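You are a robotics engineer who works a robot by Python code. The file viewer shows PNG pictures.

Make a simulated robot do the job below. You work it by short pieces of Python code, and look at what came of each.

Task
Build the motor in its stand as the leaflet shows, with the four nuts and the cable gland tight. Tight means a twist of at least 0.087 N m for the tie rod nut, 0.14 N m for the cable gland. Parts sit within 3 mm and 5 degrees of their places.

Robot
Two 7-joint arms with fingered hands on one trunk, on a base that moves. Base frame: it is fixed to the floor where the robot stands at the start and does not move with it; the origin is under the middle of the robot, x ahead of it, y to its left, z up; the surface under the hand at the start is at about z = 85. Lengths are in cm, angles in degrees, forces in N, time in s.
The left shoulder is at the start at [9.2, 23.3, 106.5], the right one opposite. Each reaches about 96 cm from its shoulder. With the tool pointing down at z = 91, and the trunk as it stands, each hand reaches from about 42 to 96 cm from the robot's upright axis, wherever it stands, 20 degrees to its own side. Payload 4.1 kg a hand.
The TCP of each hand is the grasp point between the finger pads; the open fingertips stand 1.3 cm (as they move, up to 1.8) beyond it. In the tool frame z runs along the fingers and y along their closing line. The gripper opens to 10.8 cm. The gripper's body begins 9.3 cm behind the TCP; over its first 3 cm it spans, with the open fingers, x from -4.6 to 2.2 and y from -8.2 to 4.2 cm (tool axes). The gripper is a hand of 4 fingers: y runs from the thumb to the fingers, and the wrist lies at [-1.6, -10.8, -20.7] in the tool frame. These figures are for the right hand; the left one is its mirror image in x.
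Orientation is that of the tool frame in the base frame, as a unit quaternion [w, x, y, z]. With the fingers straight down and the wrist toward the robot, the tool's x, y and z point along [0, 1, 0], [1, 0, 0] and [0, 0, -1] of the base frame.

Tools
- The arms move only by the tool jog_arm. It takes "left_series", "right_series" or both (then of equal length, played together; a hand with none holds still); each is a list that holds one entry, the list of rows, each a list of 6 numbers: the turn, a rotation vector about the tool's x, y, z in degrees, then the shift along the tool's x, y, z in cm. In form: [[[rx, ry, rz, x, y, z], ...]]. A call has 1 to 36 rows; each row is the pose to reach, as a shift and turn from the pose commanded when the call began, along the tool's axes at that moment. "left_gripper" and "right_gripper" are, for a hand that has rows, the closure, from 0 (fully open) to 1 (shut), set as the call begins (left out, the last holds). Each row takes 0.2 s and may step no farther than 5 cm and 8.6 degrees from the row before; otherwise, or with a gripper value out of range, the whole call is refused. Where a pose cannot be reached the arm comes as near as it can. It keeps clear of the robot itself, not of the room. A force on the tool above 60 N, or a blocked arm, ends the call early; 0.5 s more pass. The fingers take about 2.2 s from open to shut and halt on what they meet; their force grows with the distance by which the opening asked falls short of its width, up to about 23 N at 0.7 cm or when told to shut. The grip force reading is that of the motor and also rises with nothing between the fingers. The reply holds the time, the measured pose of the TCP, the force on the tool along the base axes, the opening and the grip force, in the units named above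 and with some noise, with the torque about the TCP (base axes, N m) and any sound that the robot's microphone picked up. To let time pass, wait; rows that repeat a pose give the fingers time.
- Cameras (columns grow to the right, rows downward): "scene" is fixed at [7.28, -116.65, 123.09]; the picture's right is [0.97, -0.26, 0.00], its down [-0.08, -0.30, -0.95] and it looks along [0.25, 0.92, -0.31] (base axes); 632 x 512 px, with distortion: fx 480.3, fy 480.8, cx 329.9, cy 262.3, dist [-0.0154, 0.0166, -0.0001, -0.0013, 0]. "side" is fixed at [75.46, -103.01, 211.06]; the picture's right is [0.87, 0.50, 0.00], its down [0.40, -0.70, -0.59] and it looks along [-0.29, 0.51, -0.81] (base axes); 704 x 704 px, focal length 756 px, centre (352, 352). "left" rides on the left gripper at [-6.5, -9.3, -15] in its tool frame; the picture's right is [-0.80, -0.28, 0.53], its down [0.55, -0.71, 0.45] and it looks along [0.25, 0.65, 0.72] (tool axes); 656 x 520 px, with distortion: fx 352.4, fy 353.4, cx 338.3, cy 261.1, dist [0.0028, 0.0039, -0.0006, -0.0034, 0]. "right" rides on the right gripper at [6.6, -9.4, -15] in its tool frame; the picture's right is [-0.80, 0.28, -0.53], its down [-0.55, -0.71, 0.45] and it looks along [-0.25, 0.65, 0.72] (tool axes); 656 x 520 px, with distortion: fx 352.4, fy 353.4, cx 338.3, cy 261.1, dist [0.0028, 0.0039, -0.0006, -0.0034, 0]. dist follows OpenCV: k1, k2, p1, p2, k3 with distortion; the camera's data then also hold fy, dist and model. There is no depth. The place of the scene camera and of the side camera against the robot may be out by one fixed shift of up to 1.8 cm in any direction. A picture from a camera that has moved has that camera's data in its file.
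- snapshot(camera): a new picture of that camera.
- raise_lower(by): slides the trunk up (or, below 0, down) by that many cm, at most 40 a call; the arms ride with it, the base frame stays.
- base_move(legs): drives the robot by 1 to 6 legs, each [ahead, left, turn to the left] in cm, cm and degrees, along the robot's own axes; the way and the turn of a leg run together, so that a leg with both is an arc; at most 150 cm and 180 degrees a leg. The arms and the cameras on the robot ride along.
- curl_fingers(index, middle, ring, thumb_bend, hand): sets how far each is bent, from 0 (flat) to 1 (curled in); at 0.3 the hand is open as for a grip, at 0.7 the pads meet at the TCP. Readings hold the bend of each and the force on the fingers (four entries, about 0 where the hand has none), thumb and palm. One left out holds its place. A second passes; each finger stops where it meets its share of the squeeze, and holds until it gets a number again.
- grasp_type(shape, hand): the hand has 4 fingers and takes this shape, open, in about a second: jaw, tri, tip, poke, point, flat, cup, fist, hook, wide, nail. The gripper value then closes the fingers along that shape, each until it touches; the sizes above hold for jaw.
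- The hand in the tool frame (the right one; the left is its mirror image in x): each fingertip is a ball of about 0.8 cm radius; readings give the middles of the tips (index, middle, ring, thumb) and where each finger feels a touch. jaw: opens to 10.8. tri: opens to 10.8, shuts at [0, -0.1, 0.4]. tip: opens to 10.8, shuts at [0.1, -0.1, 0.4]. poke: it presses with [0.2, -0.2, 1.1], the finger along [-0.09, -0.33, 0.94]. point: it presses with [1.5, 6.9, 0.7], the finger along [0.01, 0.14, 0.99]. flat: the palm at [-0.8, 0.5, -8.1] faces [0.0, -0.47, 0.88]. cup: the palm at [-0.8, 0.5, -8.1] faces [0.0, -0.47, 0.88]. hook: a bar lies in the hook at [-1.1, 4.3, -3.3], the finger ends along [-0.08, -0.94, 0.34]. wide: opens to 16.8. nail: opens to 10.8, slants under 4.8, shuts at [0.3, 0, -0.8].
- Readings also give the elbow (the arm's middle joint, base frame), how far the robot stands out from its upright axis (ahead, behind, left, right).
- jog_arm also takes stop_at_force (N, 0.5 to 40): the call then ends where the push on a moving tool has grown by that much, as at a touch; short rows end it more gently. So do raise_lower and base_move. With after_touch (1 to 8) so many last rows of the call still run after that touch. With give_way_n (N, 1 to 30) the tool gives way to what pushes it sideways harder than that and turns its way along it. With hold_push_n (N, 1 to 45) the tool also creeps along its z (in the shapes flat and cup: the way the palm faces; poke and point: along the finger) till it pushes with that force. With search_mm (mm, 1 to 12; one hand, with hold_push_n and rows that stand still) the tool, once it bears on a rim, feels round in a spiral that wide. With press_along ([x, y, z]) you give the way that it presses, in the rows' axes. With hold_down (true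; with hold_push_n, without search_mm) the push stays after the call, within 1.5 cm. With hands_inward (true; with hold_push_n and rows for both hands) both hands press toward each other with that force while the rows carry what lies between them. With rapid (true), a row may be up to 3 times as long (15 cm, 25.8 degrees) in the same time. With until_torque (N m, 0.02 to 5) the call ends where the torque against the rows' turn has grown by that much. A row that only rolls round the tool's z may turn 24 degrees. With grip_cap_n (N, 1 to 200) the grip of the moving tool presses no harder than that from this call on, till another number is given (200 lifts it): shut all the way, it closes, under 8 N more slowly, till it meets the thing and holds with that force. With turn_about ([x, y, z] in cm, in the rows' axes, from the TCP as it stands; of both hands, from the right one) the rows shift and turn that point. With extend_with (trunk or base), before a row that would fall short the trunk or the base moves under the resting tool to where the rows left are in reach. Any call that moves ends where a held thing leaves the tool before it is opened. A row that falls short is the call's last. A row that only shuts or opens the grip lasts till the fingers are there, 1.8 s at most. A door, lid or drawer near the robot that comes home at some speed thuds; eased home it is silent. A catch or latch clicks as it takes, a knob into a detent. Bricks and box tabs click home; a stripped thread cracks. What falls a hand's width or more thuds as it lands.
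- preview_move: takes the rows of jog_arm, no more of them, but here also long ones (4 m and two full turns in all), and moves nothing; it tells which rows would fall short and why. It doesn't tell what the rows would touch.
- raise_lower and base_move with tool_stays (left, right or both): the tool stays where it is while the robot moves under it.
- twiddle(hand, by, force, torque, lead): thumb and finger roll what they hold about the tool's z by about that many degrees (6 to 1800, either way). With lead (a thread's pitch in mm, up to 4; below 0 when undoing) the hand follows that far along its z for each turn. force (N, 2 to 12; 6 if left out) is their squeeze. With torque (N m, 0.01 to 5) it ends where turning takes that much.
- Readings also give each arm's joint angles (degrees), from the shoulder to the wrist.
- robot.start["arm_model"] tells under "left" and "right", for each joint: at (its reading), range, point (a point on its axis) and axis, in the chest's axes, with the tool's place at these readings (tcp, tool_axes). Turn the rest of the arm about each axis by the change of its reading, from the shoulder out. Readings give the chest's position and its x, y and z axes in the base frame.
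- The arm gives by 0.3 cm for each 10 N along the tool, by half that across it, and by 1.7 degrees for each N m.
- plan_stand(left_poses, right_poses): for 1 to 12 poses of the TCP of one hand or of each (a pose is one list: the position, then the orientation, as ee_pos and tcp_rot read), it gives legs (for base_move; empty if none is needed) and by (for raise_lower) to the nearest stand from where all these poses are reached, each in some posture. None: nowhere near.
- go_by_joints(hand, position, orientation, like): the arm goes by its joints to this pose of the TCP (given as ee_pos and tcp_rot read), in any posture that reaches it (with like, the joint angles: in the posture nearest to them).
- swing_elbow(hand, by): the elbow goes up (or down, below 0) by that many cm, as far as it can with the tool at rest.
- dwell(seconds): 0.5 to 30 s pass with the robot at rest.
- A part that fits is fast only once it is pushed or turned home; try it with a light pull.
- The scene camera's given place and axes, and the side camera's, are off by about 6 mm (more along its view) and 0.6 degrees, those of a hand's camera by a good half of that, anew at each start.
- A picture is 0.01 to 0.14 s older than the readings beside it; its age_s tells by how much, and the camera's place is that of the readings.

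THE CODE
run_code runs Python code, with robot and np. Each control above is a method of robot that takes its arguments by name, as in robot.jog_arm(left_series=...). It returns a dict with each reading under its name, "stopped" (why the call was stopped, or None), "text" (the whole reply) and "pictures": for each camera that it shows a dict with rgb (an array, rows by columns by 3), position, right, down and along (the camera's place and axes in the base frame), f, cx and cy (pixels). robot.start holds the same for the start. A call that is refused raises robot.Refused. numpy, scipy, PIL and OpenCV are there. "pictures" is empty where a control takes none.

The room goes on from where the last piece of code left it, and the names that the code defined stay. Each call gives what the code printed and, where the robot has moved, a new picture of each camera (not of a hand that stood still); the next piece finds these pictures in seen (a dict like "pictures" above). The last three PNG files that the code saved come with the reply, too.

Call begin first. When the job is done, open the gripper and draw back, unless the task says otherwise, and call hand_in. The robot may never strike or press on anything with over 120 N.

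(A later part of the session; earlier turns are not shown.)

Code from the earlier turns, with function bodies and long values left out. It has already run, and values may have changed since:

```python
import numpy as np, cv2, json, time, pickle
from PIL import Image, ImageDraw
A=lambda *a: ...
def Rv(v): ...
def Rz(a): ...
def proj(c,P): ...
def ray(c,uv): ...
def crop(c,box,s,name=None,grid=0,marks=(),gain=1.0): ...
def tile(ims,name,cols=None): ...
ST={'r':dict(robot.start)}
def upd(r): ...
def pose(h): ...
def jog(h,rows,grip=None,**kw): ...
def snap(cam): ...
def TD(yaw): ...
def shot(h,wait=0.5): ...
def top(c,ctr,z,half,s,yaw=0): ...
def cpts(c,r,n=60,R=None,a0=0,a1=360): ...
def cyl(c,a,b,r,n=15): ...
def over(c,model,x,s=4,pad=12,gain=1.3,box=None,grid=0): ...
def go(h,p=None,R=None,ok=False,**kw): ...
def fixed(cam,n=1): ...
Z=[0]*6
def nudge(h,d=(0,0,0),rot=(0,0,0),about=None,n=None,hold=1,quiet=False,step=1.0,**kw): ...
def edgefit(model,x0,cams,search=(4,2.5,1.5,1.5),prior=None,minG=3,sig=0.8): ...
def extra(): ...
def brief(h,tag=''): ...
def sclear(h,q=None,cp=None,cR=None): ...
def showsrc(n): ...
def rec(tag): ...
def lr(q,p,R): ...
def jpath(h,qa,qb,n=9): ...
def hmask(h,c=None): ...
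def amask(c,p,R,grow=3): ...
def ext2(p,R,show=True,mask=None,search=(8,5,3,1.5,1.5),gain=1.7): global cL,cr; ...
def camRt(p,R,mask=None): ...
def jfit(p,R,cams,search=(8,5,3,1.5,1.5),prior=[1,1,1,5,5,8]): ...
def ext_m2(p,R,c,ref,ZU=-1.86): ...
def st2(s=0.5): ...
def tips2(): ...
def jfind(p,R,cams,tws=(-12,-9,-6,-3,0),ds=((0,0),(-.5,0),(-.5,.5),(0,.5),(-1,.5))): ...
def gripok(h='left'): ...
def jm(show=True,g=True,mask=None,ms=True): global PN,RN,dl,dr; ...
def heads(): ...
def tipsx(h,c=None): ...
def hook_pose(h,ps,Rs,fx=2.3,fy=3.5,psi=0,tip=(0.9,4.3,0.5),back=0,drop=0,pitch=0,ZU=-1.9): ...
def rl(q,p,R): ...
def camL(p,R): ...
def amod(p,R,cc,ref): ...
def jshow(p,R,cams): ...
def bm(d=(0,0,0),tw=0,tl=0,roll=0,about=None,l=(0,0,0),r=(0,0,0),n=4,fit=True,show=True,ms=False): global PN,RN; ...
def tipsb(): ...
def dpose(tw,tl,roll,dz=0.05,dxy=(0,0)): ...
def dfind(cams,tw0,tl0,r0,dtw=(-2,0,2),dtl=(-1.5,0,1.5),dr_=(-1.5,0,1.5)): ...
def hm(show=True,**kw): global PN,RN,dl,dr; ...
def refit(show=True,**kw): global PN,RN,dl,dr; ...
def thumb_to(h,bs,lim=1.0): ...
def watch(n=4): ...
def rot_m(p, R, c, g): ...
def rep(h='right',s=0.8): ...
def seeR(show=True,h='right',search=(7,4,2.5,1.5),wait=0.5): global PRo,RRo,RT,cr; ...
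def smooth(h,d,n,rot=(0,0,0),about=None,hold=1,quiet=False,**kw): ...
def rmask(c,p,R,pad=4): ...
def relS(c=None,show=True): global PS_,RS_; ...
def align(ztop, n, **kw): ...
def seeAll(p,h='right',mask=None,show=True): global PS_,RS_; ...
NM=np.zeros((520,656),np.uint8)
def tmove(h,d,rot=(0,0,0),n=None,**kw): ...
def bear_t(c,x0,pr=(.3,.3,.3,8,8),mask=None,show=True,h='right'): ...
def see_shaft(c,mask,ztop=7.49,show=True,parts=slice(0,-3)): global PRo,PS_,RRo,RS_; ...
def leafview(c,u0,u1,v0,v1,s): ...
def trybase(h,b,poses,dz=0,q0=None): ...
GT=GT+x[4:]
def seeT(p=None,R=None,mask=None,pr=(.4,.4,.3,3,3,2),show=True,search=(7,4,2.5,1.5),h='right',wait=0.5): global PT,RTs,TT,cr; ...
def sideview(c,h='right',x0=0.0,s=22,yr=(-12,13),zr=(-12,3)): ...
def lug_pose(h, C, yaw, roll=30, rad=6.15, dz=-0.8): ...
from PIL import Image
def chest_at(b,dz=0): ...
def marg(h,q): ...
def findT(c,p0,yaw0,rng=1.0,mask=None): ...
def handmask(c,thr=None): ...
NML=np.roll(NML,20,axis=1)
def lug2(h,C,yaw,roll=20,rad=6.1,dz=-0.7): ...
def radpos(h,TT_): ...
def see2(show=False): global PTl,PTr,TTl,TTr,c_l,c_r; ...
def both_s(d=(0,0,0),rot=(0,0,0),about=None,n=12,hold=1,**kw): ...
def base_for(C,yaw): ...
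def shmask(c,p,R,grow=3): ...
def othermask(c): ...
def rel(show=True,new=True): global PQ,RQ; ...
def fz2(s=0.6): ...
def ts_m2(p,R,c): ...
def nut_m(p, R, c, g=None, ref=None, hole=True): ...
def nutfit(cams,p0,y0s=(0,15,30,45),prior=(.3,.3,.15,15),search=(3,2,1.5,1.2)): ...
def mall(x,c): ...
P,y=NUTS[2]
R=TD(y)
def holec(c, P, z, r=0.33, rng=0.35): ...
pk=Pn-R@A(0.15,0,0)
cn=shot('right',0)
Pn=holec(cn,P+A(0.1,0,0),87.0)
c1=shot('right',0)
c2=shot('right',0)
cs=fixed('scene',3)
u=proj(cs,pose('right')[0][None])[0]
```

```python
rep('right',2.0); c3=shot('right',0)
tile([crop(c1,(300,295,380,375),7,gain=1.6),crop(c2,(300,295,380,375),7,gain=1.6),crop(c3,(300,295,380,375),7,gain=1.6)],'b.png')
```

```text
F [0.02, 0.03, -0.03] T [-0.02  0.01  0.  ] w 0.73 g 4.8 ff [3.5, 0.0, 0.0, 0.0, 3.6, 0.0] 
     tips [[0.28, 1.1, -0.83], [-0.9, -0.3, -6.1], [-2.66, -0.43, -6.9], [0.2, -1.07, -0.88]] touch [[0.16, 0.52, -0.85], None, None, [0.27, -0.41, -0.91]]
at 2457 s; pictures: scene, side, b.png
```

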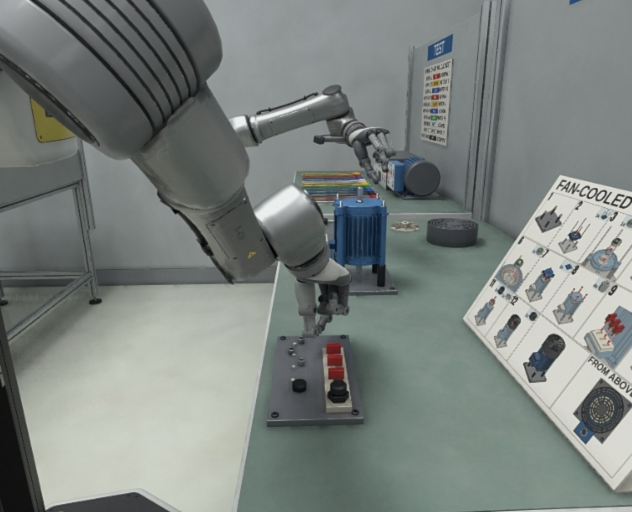

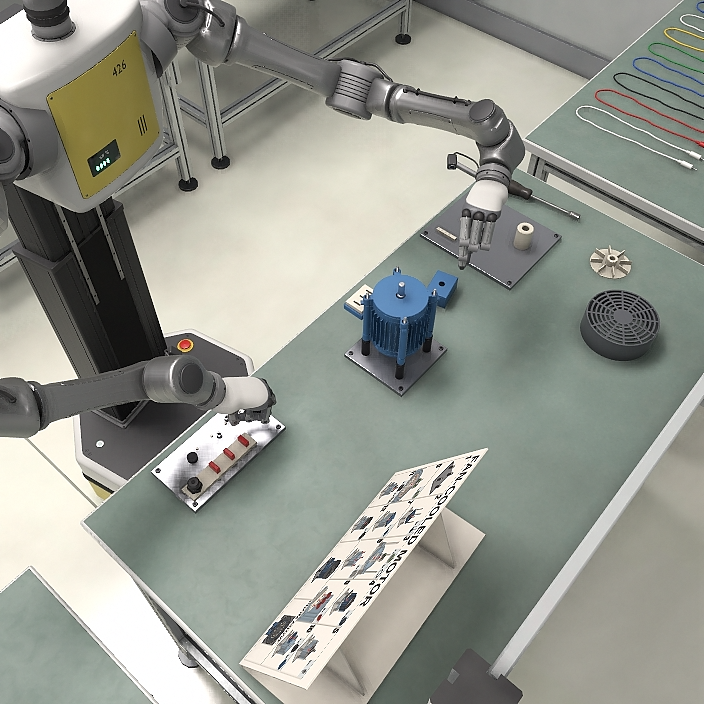

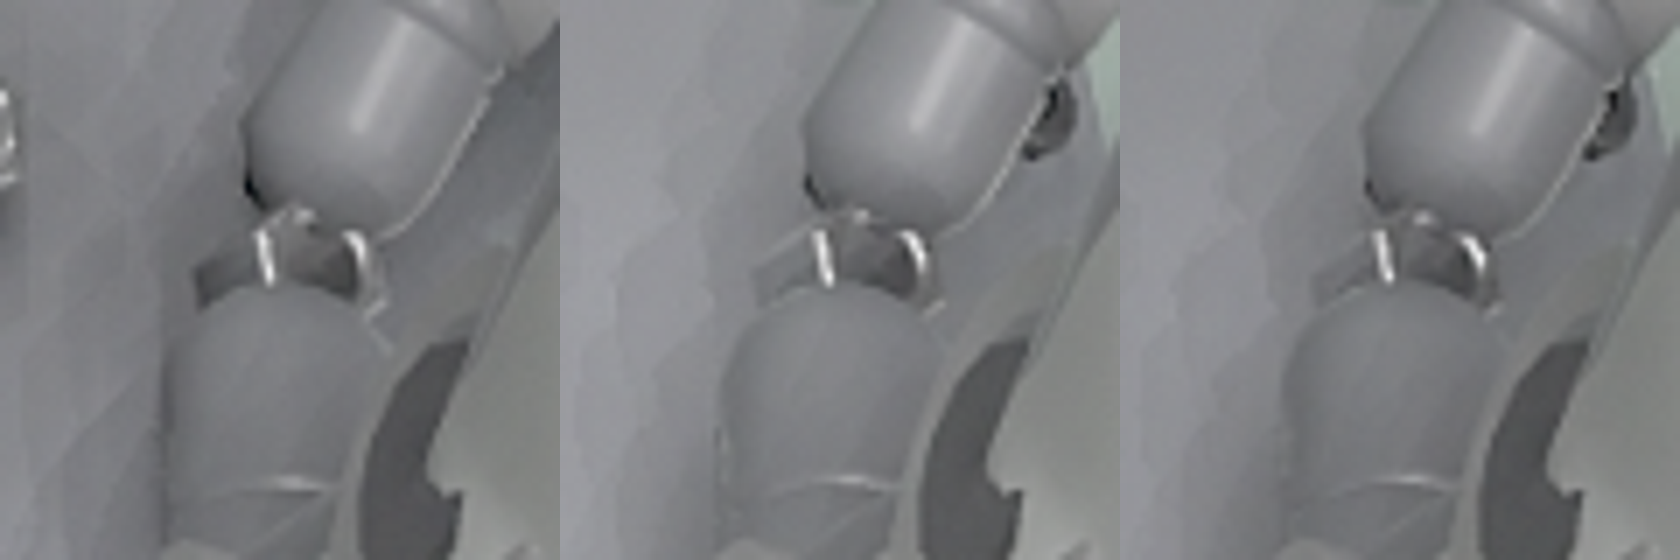

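```python
def intool(c,uv,z):
    v=c['tR'].T@ray(c,uv); o=c['tR'].T@(c['position']-c['tp']); return o+v*(z-o[2])/v[2]
print(intool(c3,(344.1,332.8),-0.97))
ROD={k:A(*(A(38.2,-19.4,0)+Rz(a)@A(6.185,0,0))[:2],104.55) for k,a in dict(A=213.6,B=-56.4,C=33.6,D=123.6).items()}
NT=A(0.25,0.03,-0.05)
R=TD(33.6); p=ROD['B']-R@NT
p0=pose('right')[0]
go('right',A(p0[0]+2,p0[1]+1,100),R,step=2); go('right',A(34,-34,109),R,step=2); go('right',p+A(0,0,2.5),R,step=1.5); go('right',p+A(0,0,0.8),R,step=0.6); rep()
print(sclear('right'),ST['r']['right_joint angles'])
def sidev(c,P,half=1.6,s=200):
    # upright view of the plane through P that faces the camera
    d=A(P)-c['position']; d[2]=0; d/=np.linalg.norm(d); u=A(d[1],-d[0],0)
    xs=(np.arange(int(2*half*s))+.5)/s-half; X,Y=np.meshgrid(xs,xs); Q=A(P)+X[...,None]*u-Y[...,None]*Z
    uv=proj(c,Q.reshape(-1,3)).reshape(len(xs),len(xs),2).astype(np.float32)
    im=Image.fromarray(cv2.remap(c['rgb'],uv[...,0],uv[...,1],cv2.INTER_CUBIC)); dr=ImageDraw.Draw(im); n=len(xs)
    for k in np.arange(-half//0.5*0.5,half,0.5):
        t=(k+half)*s; dr.line([t,0,t,10],fill=(255,255,0)); dr.line([t,n-10,t,n],fill=(255,255,0)); dr.line([0,t,10,t],fill=(255,255,0)); dr.line([n-10,t,n,t],fill=(255,255,0))
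    dr.text((14,14),'right=%s'%u.round(2)[:2],fill=(255,0,0)); return im
def avgshot(h,n=4,wait=0.5):
    c=shot(h,wait); a=c['rgb'].astype(float)
    for i in range(n-1): a+=snap(h)['rgb']
    c['rgb']=(a/n).round().astype(np.uint8); c['vpos']=c['position'].copy(); c.pop('_I',None); return c
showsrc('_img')
c_r=avgshot('right',2); c_l=avgshot('left',3,0)
tile([sidev(c_r,ROD['B']+A(0,0,0.4),2.0),sidev(c_l,ROD['B']+A(0,0,0.4),2.0)],'a.png')
```

```text
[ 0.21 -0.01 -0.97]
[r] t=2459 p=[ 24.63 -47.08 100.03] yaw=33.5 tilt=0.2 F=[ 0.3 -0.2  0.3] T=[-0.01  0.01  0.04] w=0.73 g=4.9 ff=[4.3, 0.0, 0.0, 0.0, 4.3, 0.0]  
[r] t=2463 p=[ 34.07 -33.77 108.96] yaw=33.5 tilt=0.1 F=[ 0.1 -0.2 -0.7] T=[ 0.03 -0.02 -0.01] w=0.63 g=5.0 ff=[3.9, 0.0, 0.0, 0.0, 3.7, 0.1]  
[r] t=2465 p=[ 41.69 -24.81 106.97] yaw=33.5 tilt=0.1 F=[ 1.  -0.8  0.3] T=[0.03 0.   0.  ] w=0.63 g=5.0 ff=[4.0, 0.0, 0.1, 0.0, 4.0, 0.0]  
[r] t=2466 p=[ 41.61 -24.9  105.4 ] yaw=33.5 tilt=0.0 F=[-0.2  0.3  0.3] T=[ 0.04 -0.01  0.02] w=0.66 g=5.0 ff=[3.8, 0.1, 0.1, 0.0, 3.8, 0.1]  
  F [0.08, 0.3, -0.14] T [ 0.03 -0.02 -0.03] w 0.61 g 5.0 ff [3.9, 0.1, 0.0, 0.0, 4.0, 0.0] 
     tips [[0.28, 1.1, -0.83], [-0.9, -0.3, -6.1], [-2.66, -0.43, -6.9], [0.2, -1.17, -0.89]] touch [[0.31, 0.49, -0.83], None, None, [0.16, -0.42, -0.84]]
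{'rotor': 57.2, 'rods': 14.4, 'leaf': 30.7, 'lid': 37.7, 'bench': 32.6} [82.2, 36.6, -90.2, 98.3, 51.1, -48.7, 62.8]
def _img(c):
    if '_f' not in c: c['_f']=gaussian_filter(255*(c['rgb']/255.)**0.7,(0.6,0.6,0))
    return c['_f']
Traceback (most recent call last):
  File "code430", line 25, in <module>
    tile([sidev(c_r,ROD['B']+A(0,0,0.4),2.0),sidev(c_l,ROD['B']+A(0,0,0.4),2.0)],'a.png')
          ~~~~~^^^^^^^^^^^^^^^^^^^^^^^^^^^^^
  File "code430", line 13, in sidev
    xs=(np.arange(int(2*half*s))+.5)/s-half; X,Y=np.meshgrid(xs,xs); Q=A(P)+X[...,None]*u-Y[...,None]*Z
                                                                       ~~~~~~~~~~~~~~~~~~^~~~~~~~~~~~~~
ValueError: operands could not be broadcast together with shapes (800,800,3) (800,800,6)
at 2468 s; pictures: scene, right, side
```

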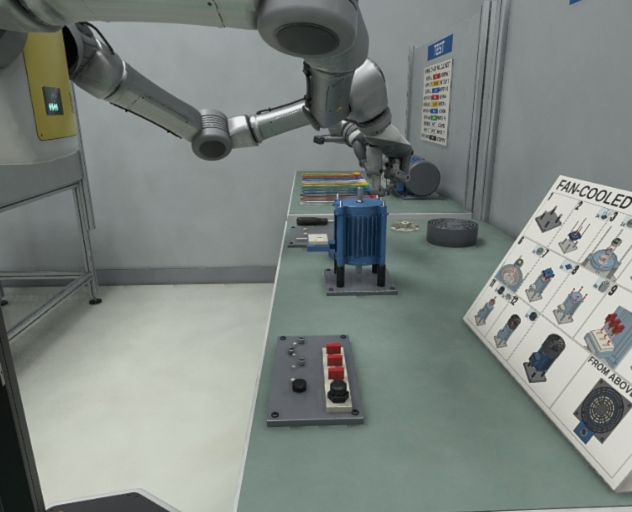

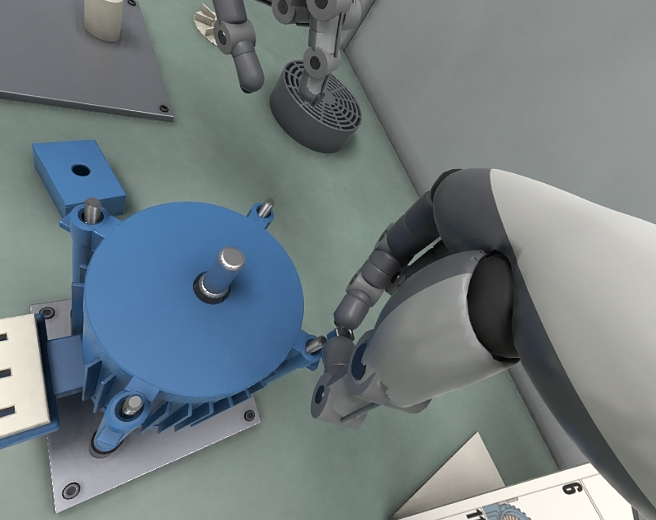

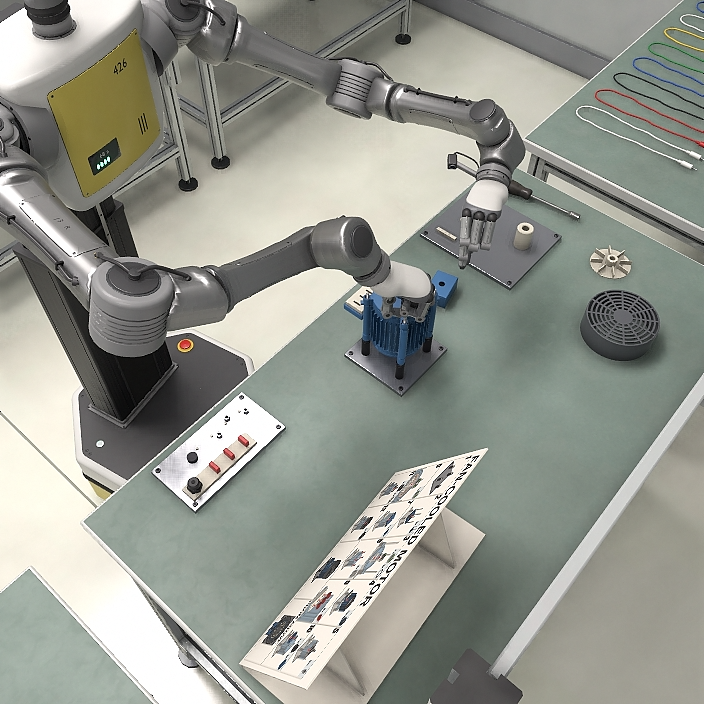

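```python
EZ=A(0,0,1)
def sidev(c,P,half=1.6,s=200):
    d=A(P)-c['position']; d[2]=0; d/=np.linalg.norm(d); u=A(d[1],-d[0],0)
    xs=(np.arange(int(2*half*s))+.5)/s-half; X,Y=np.meshgrid(xs,xs); Q=A(P)+X[...,None]*u-Y[...,None]*EZ
    uv=proj(c,Q.reshape(-1,3)).reshape(len(xs),len(xs),2).astype(np.float32)
    im=Image.fromarray(cv2.remap((255*(c['rgb']/255.)**0.75).astype(np.uint8),uv[...,0],uv[...,1],cv2.INTER_CUBIC)); dr=ImageDraw.Draw(im); n=len(xs)
    for k in np.arange(-half//0.5*0.5,half,0.5):
        t=(k+half)*s; dr.line([t,0,t,10],fill=(255,255,0)); dr.line([t,n-10,t,n],fill=(255,255,0)); dr.line([0,t,10,t],fill=(255,255,0)); dr.line([n-10,t,n,t],fill=(255,255,0))
    dr.text((14,14),'right=%s'%u.round(2)[:2],fill=(255,0,0)); return im
RH=1.15
def top_m(p,R,c,rh=None,rods=range(4)):
    rh=RH if rh is None else rh
    o=[cpts(p,GT[0],18,R,a+12,a+78) for a in (0,90,180,270)]
    for k in range(4):
        L=p+R@Rz(90*k)@A(6.185,0,0); v=Rz(-33.6)@(c['vpos']-ROD['CDAB'[k]]); a=np.degrees(np.arctan2(v[1],v[0]))
        o+=[cpts(L-R[:,2]*0.08,0.74,8,R,a+120,a+240)][:0]
        if k in rods: o+=cyl(c,L+R[:,2]*0.2,L+R[:,2]*(rh-0.15),0.29,6)+[cpts(L+R[:,2]*(rh-0.03),0.25,6,R,a+125,a+245)]
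    return o
PTS=A(38.2,-19.4,103.35)
def seeTop(c,mask,rods=range(4),fitrh=False,pr=(.3,.3,.2,.4,.4,1)):
    c['mask']=mask
    m=lambda x,cc:top_m(PTS+x[:3],Rv(x[3:6])@Rz(33.6),cc,RH+x[6],rods)
    x,inf=edgefit(m,np.zeros(7),[c],search=(6,3.5,2,1.5),prior=list(pr)+[0.3 if fitrh else 1e-3])
    p=PTS+x[:3]; R=Rv(x[3:6])@Rz(33.6); print('  top',p.round(2),x[3:].round(2),inf)
    return {'CDAB'[k]:p+R@Rz(90*k)@A(6.185,0,RH+x[6]) for k in range(4)},over(c,m,x,3.2,pad=20)
Tr,i1=seeTop(c_r,NM,fitrh=True); Tl,i2=seeTop(c_l,NML,fitrh=True)
print(Tr['B'].round(2),((Tr['B']-c_r['tp'])@c_r['tR']).round(2),Tl['B'].round(2))
tile([i1,i2,sidev(c_r,Tr['B']+A(0,0,0.4),2.0),sidev(c_l,Tl['B']+A(0,0,0.4),2.0)],'a.png',cols=2)
```

```text
top [ 38.1  -19.44 103.32] [ 0.01 -0.05  0.32  0.01] used 133/144 med 0.21px in 0.79
  top [ 38.03 -19.23 103.48] [-0.44 -0.01  0.26 -0.01] used 126/144 med 0.32px in 0.75
[ 41.56 -24.58 104.48] [0.38 0.09 0.87] [ 41.48 -24.36 104.67]
at 2468 s; pictures: a.png
```

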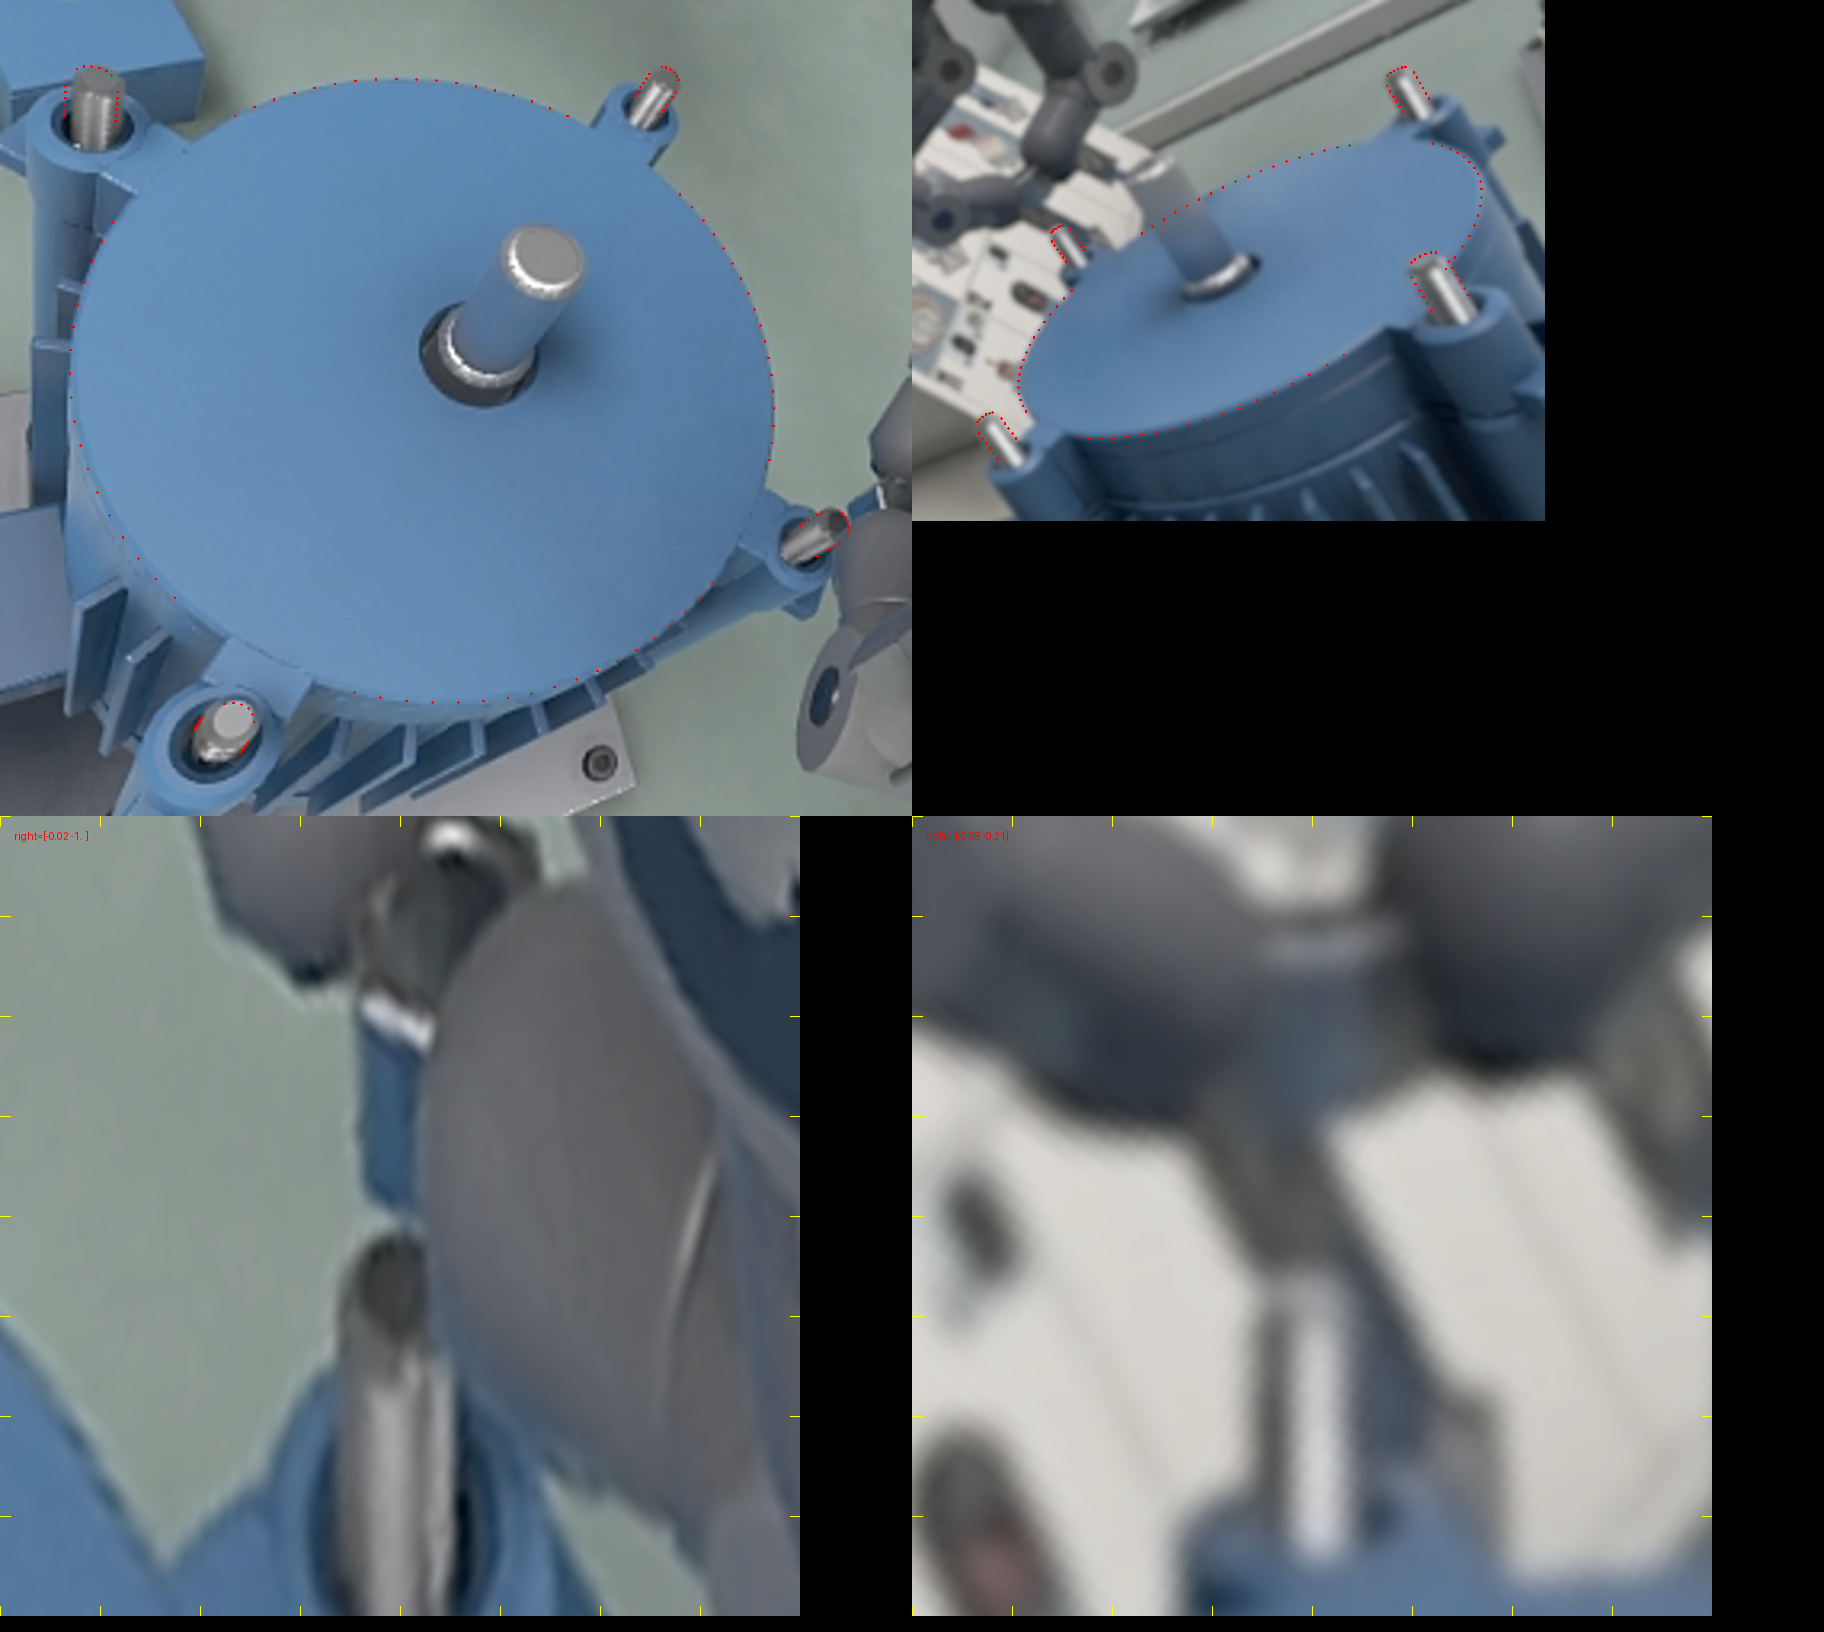

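```python
def chk(k,show=True,left=True):
    global c_r,c_l,Tr,Tl
    c_r=avgshot('right',2); Tr,i1=seeTop(c_r,NM); t=(Tr[k]-c_r['tp'])@c_r['tR']; print('   rod in tool',t.round(2),'tp',c_r['tp'].round(2))
    ims=[sidev(c_r,Tr[k]+A(0,0,0.3),1.8)]
    if left:
        c_l=avgshot('left',3,0); Tl,i2=seeTop(c_l,NML); ims+=[sidev(c_l,Tl[k]+A(0,0,0.0),1.8)]
    if show: tile(ims,'a.png')
    return t
nudge('right',(0,0.21,-0.55),n=4); t=chk('B')
```

```text
[r] t=2469 p=[ 41.73 -24.78 104.96] yaw=33.5 tilt=0.0 F=[ 0.5 -0.2 -0.4] T=[0.02 0.   0.01] w=0.59 g=4.2 ff=[4.1, 0.0, 0.0, 0.1, 4.1, 0.0]  
  top [ 38.1  -19.49 103.47] [0.14 0.1  0.14 0.  ] used 119/144 med 0.22px in 0.79
   rod in tool [0.16 0.03 0.31] tp [ 41.61 -24.79 104.91]
  top [ 38.03 -19.25 103.48] [-0.42  0.02  0.26 -0.  ] used 128/144 med 0.36px in 0.75
at 2470 s; pictures: scene, right, side, a.png
```

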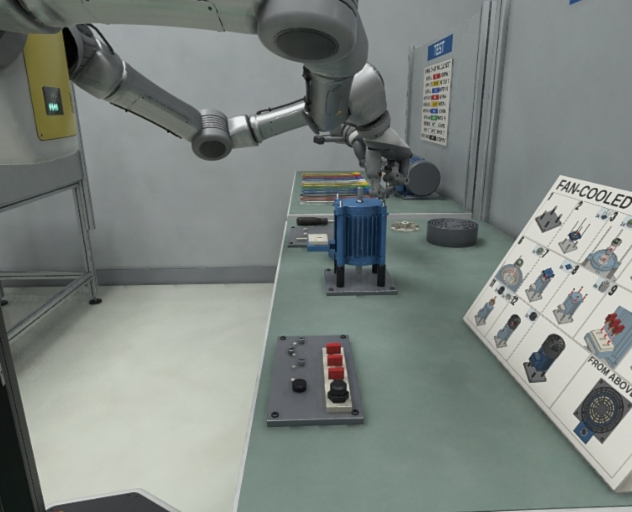

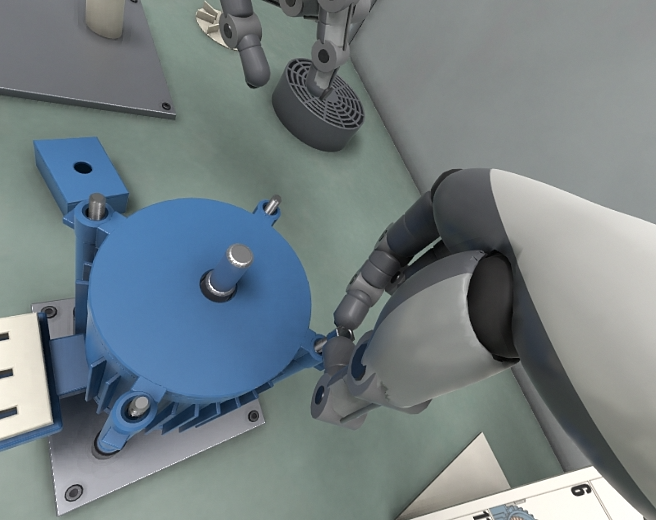

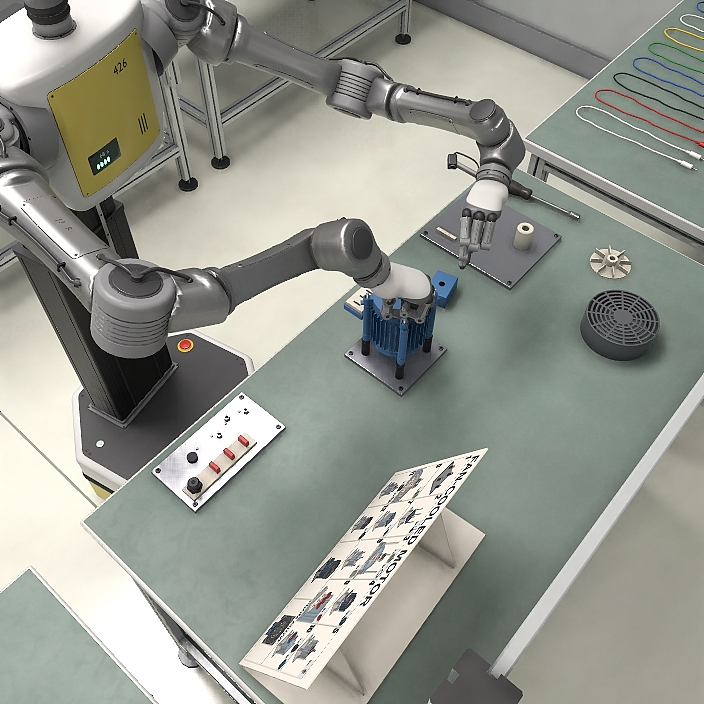

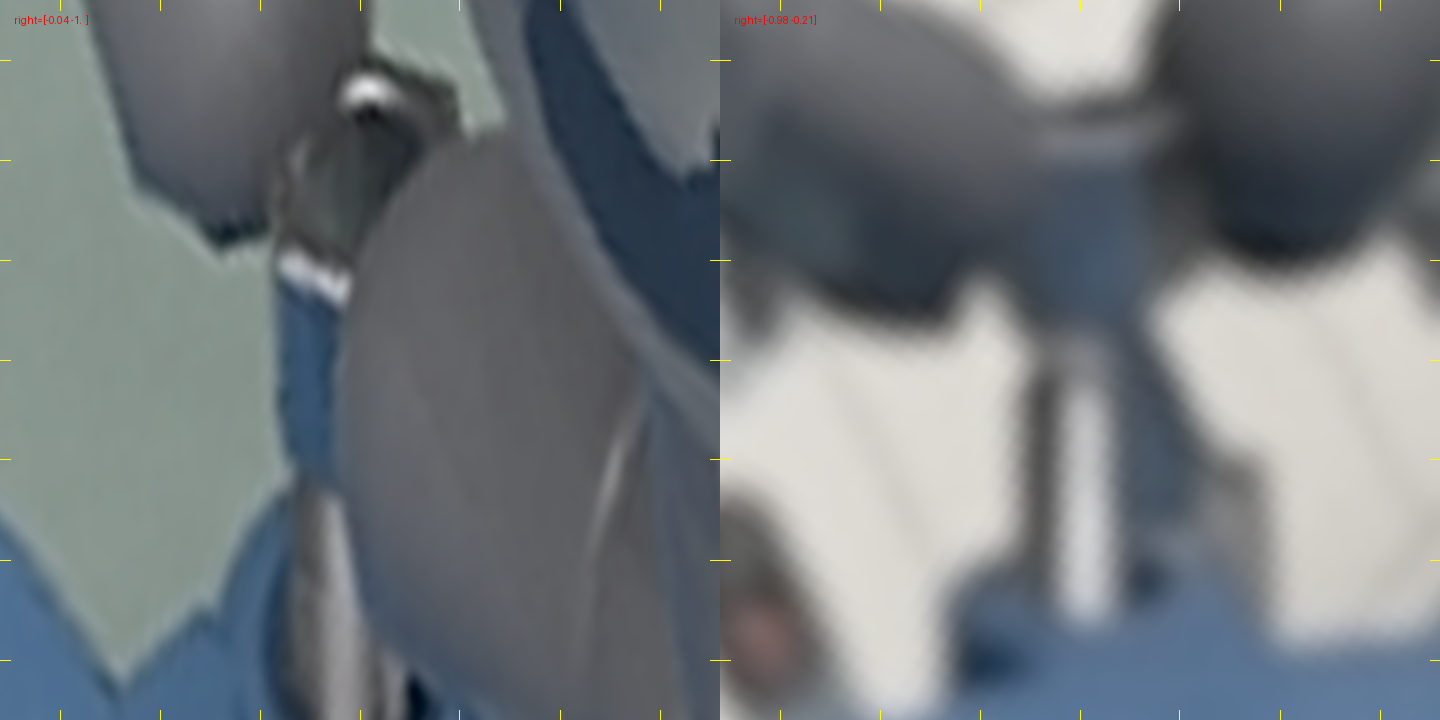

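```python
def fz1(h='right',s=0.6):
    r=upd(robot.dwell(seconds=s)); f=A(r[h+'_mean force']); print('   p',pose(h)[0].round(2),'F',f,'ff',r[h+'_finger forces'][::4],'w',r[h+'_gripper_width'],'tips',r[h+'_fingertips'][0],r[h+'_fingertips'][3],extra()); return f
nudge('right',(0.05,0.08,-0.1),n=2,quiet=True); fz1()
for i in range(7):
    nudge('right',(0,0,-0.12),n=2,quiet=True); f=fz1()
    if f[2]>1.3: break
t=chk('B')
```

```text
p [ 41.72 -24.58 104.76] F [-0.4  -0.19  0.32] ff [3.9, 3.8] w 0.6 tips [0.28, 1.1, -0.83] [0.25, -1.26, -0.95] 
   p [ 41.73 -24.71 104.7 ] F [-0.2   0.23 -0.32] ff [4.2, 4.3] w 0.67 tips [0.28, 1.1, -0.83] [0.22, -1.05, -0.9] 
   p [ 41.68 -24.64 104.62] F [-0.19 -0.28  0.18] ff [4.0, 4.0] w 0.63 tips [0.28, 1.1, -0.83] [0.22, -1.2, -0.87] 
   p [ 41.81 -24.65 104.29] F [ 0.08  0.   -0.29] ff [3.9, 3.8] w 0.76 tips [0.28, 1.1, -0.83] [0.19, -1.1, -0.88] 
   p [ 41.67 -24.64 104.41] F [-0.05 -0.19 -0.21] ff [3.9, 3.9] w 0.66 tips [0.28, 1.1, -0.83] [0.19, -1.23, -0.93] 
   p [ 41.91 -24.73 104.27] F [-0.24  0.28  0.19] ff [4.0, 3.9] w 0.66 tips [0.28, 1.1, -0.83] [0.24, -0.96, -0.95] 
   p [ 41.76 -24.67 104.15] F [ 0.03 -0.34 -0.09] ff [4.0, 4.0] w 0.75 tips [0.28, 1.1, -0.83] [0.19, -1.26, -0.97] 
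   p [ 41.77 -24.72 103.94] F [ 0.12  0.79 -0.58] ff [4.4, 4.1] w 0.65 tips [0.28, 1.1, -0.83] [0.11, -1.04, -0.9] 
  top [ 38.17 -19.47 103.5 ] [0.27 0.03 0.09 0.  ] used 124/144 med 0.25px in 0.77
   rod in tool [ 0.16 -0.09 -0.66] tp [ 41.76 -24.71 103.97]
  top [ 38.01 -19.22 103.49] [-0.45  0.07 -0.05 -0.  ] used 123/144 med 0.33px in 0.76
at 2484 s; pictures: scene, right, side, a.png
```

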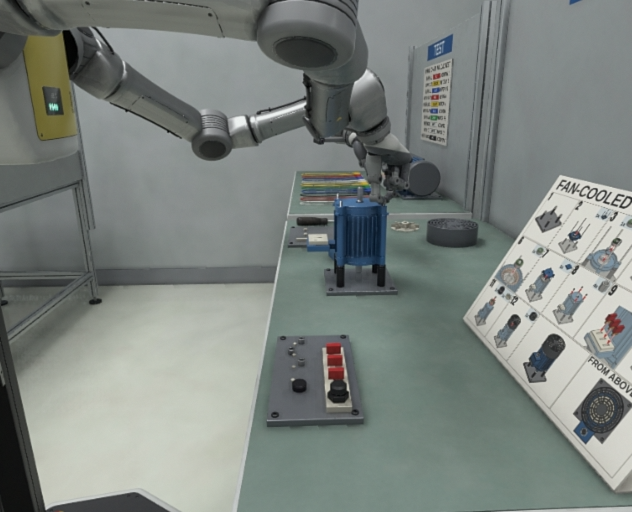

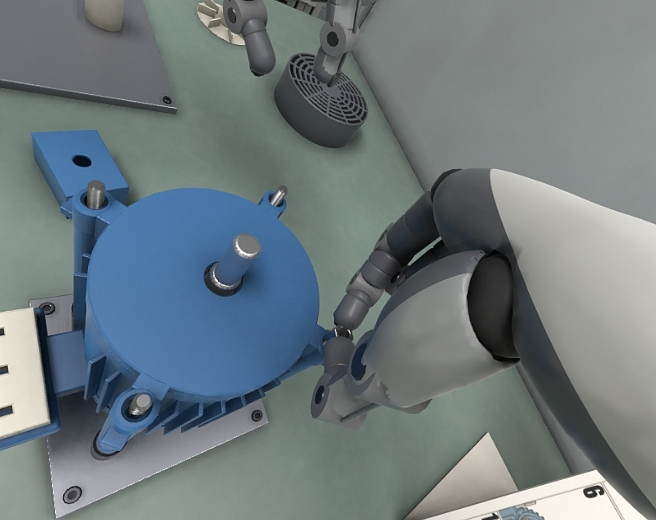

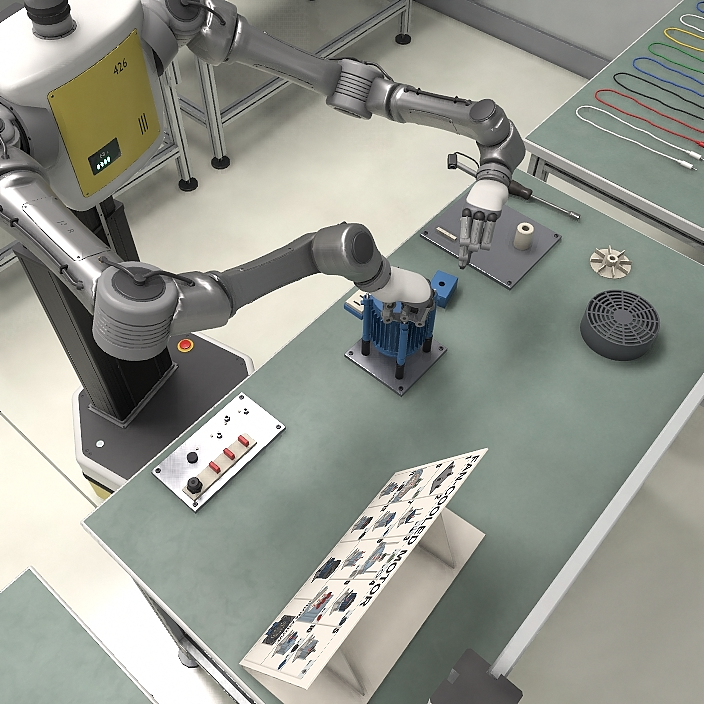

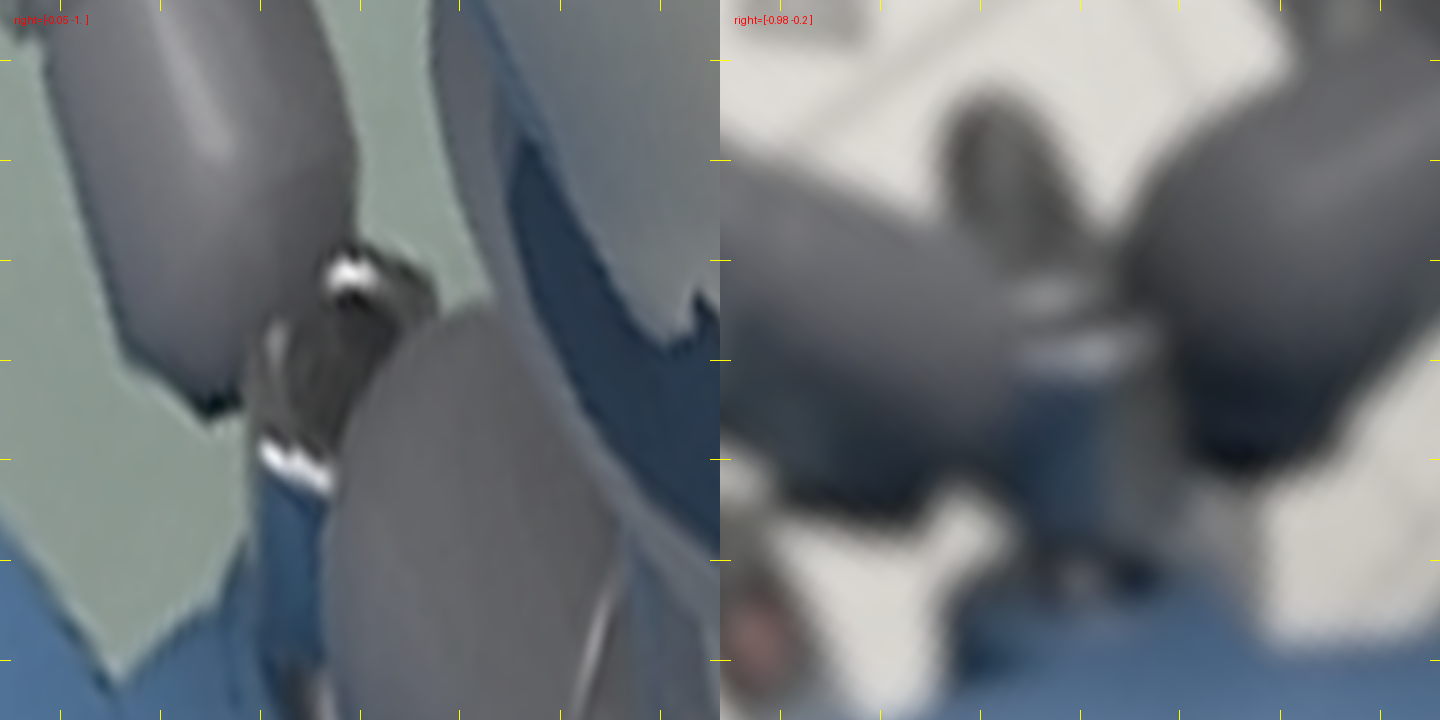

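```python
for i in range(6):
    nudge('right',(0,0,-0.1),n=2,quiet=True); f=fz1()
    if f[2]>1.3: break
t=chk('B')
```

```text
p [ 41.78 -24.72 103.94] F [-0.13  0.89 -0.38] ff [4.2, 3.6] w 0.72 tips [0.28, 1.1, -0.83] [0.2, -1.13, -0.81] 
   p [ 41.76 -24.68 103.77] F [-0.24 -0.37  1.11] ff [4.1, 4.7] w 0.71 tips [0.31, 0.99, -0.83] [0.2, -1.13, -0.81] 
   p [ 41.7  -24.75 103.7 ] F [0.59 0.75 2.06] ff [5.0, 3.9] w 0.78 tips [0.28, 1.17, -0.82] [0.26, -1.13, -0.92] 
  top [ 38.13 -19.5  103.38] [0.36 0.08 0.07 0.  ] used 126/144 med 0.31px in 0.75
   rod in tool [ 0.14 -0.07 -0.78] tp [ 41.7  -24.72 103.71]
  top [ 38.01 -19.2  103.5 ] [-0.4   0.07 -0.13 -0.  ] used 124/144 med 0.27px in 0.73
at 2490 s; pictures: scene, side, a.png
```

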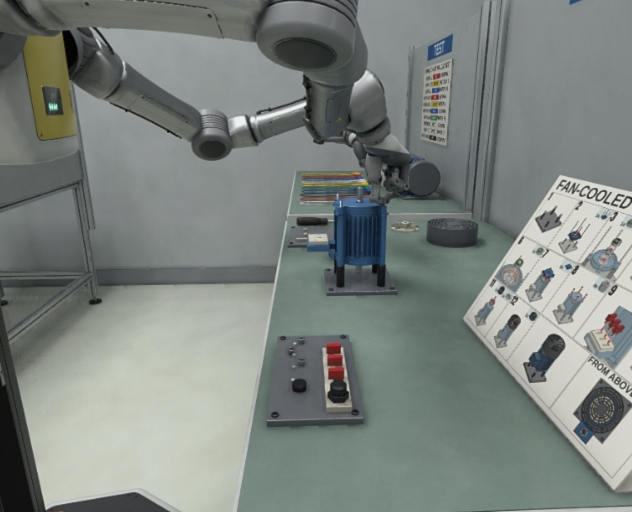

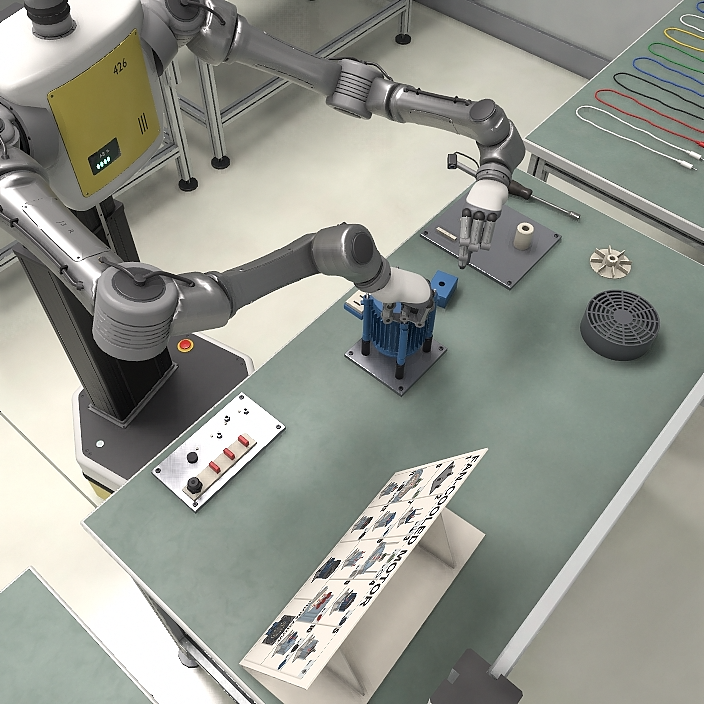

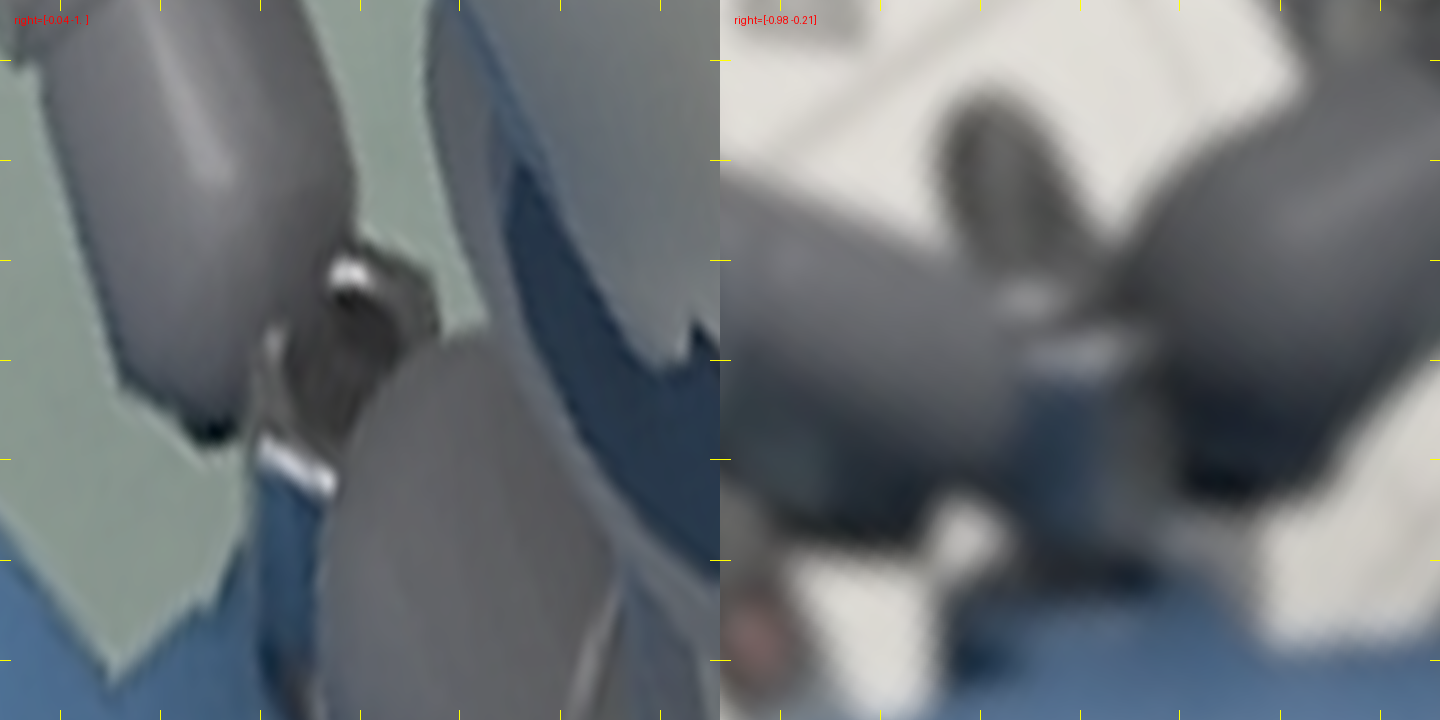

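```python
def tw(h='right',**kw):
    r=upd(robot.twiddle(hand=h,**kw)); known=('clock','left_','right_','trunk','robot x','stands','chest','stops')
    print([l for l in r['text'].split('\n') if not l.startswith(known)], r['stopped']); brief(h); return r
r=tw(by=360,lead=1.0,force=6,torque=0.05); print(r['text'][-1200:]); rep(); t=chk('B')
```

```text
['fingers rolled: 360.0', 'strokes: 6'] None
[r] t=2532 p=[ 41.68 -24.43 103.56] yaw=-25.7 tilt=0.9 F=[-0.3 -0.5  0.9] T=[ 0.01 -0.01  0.01] w=1.51 g=0.0 ff=[0.0, 0.1, 0.0, 0.1, 0.0, 0.1]  fingers rolled: 360.0 | strokes: 6
eft_grip_force: 0.1
left_shape: tip
left_bend: [0.57, 0.93, 0.95, 0.58]
left_finger forces: [0.0, 0.1, 0.0, 0.0, 0.1, 0.0]
left_fingertips: [[0.03, 2.44, 0.43], [1.01, -0.44, -5.14], [2.73, -0.76, -6.1], [0.24, -2.48, 0.3]]
left_joint angles: [44.8, 39.3, -17.8, 72.6, 112.7, -68.8, -63.7]
left_elbow: [8.06, 15.48, 115.85]
right_ee_pos: [41.68, -24.43, 103.56]
right_tcp_rot: [-0.007, 0.847, 0.532, -0.004]
right_wrist_force: [-0.3, -0.5, 0.9]
right_mean force: [-0.13, -0.42, 0.53]
right_torque: [0.01, -0.01, 0.01]
right_gripper_width: 1.51
right_grip_force: 0.0
right_shape: nail
right_bend: [0.71, 0.93, 0.95, 0.29]
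right_finger forces: [0.0, 0.1, 0.0, 0.1, 0.0, 0.1]
right_fingertips: [[0.17, 1.56, -0.72], [-0.98, -0.35, -5.06], [-2.71, -0.81, -6.02], [0.11, -1.64, -0.88]]
right_joint angles: [71.1, 18.8, -73.4, 88.4, 37.6, -97.9, 105.5]
right_elbow: [17.65, -52.98, 123.53]
trunk travel left (down, up): [-84.3, 9.7]
robot x, y, heading: [-27.95, -28.29, -0.1]
stands out: [78.1, 28.9, 51.8, 32.3]
chest position: [-27.2, -27.85, 133.57]
chest axes: [[1.0, -0.0014, -0.005], [0.0014, 1.0, -0.0014], [0.005, 0.0013, 1.0]]
stops so far: 1, the hardest at 96 N
fingers rolled: 360.0
strokes: 6
  F [0.01, -0.22, 0.05] T [-0.02 -0.01  0.03] w 1.51 g 0.0 ff [0.1, 0.0, 0.1, 0.0, 0.0, 0.1] 
     tips [[0.17, 1.56, -0.72], [-0.98, -0.35, -5.06], [-2.71, -0.81, -6.02], [0.11, -1.64, -0.88]] touch None
  top [ 38.25 -19.41 103.31] [ 0.07 -0.03  1.05  0.  ] used 65/144 med 0.21px in 0.85
   rod in tool [ 0.04 -0.03 -0.88] tp [ 41.76 -24.54 103.58]
  top [ 38.04 -19.28 103.45] [-0.42  0.05  0.24 -0.  ] used 130/144 med 0.36px in 0.70
at 2533 s; pictures: scene, right, side, a.png
```

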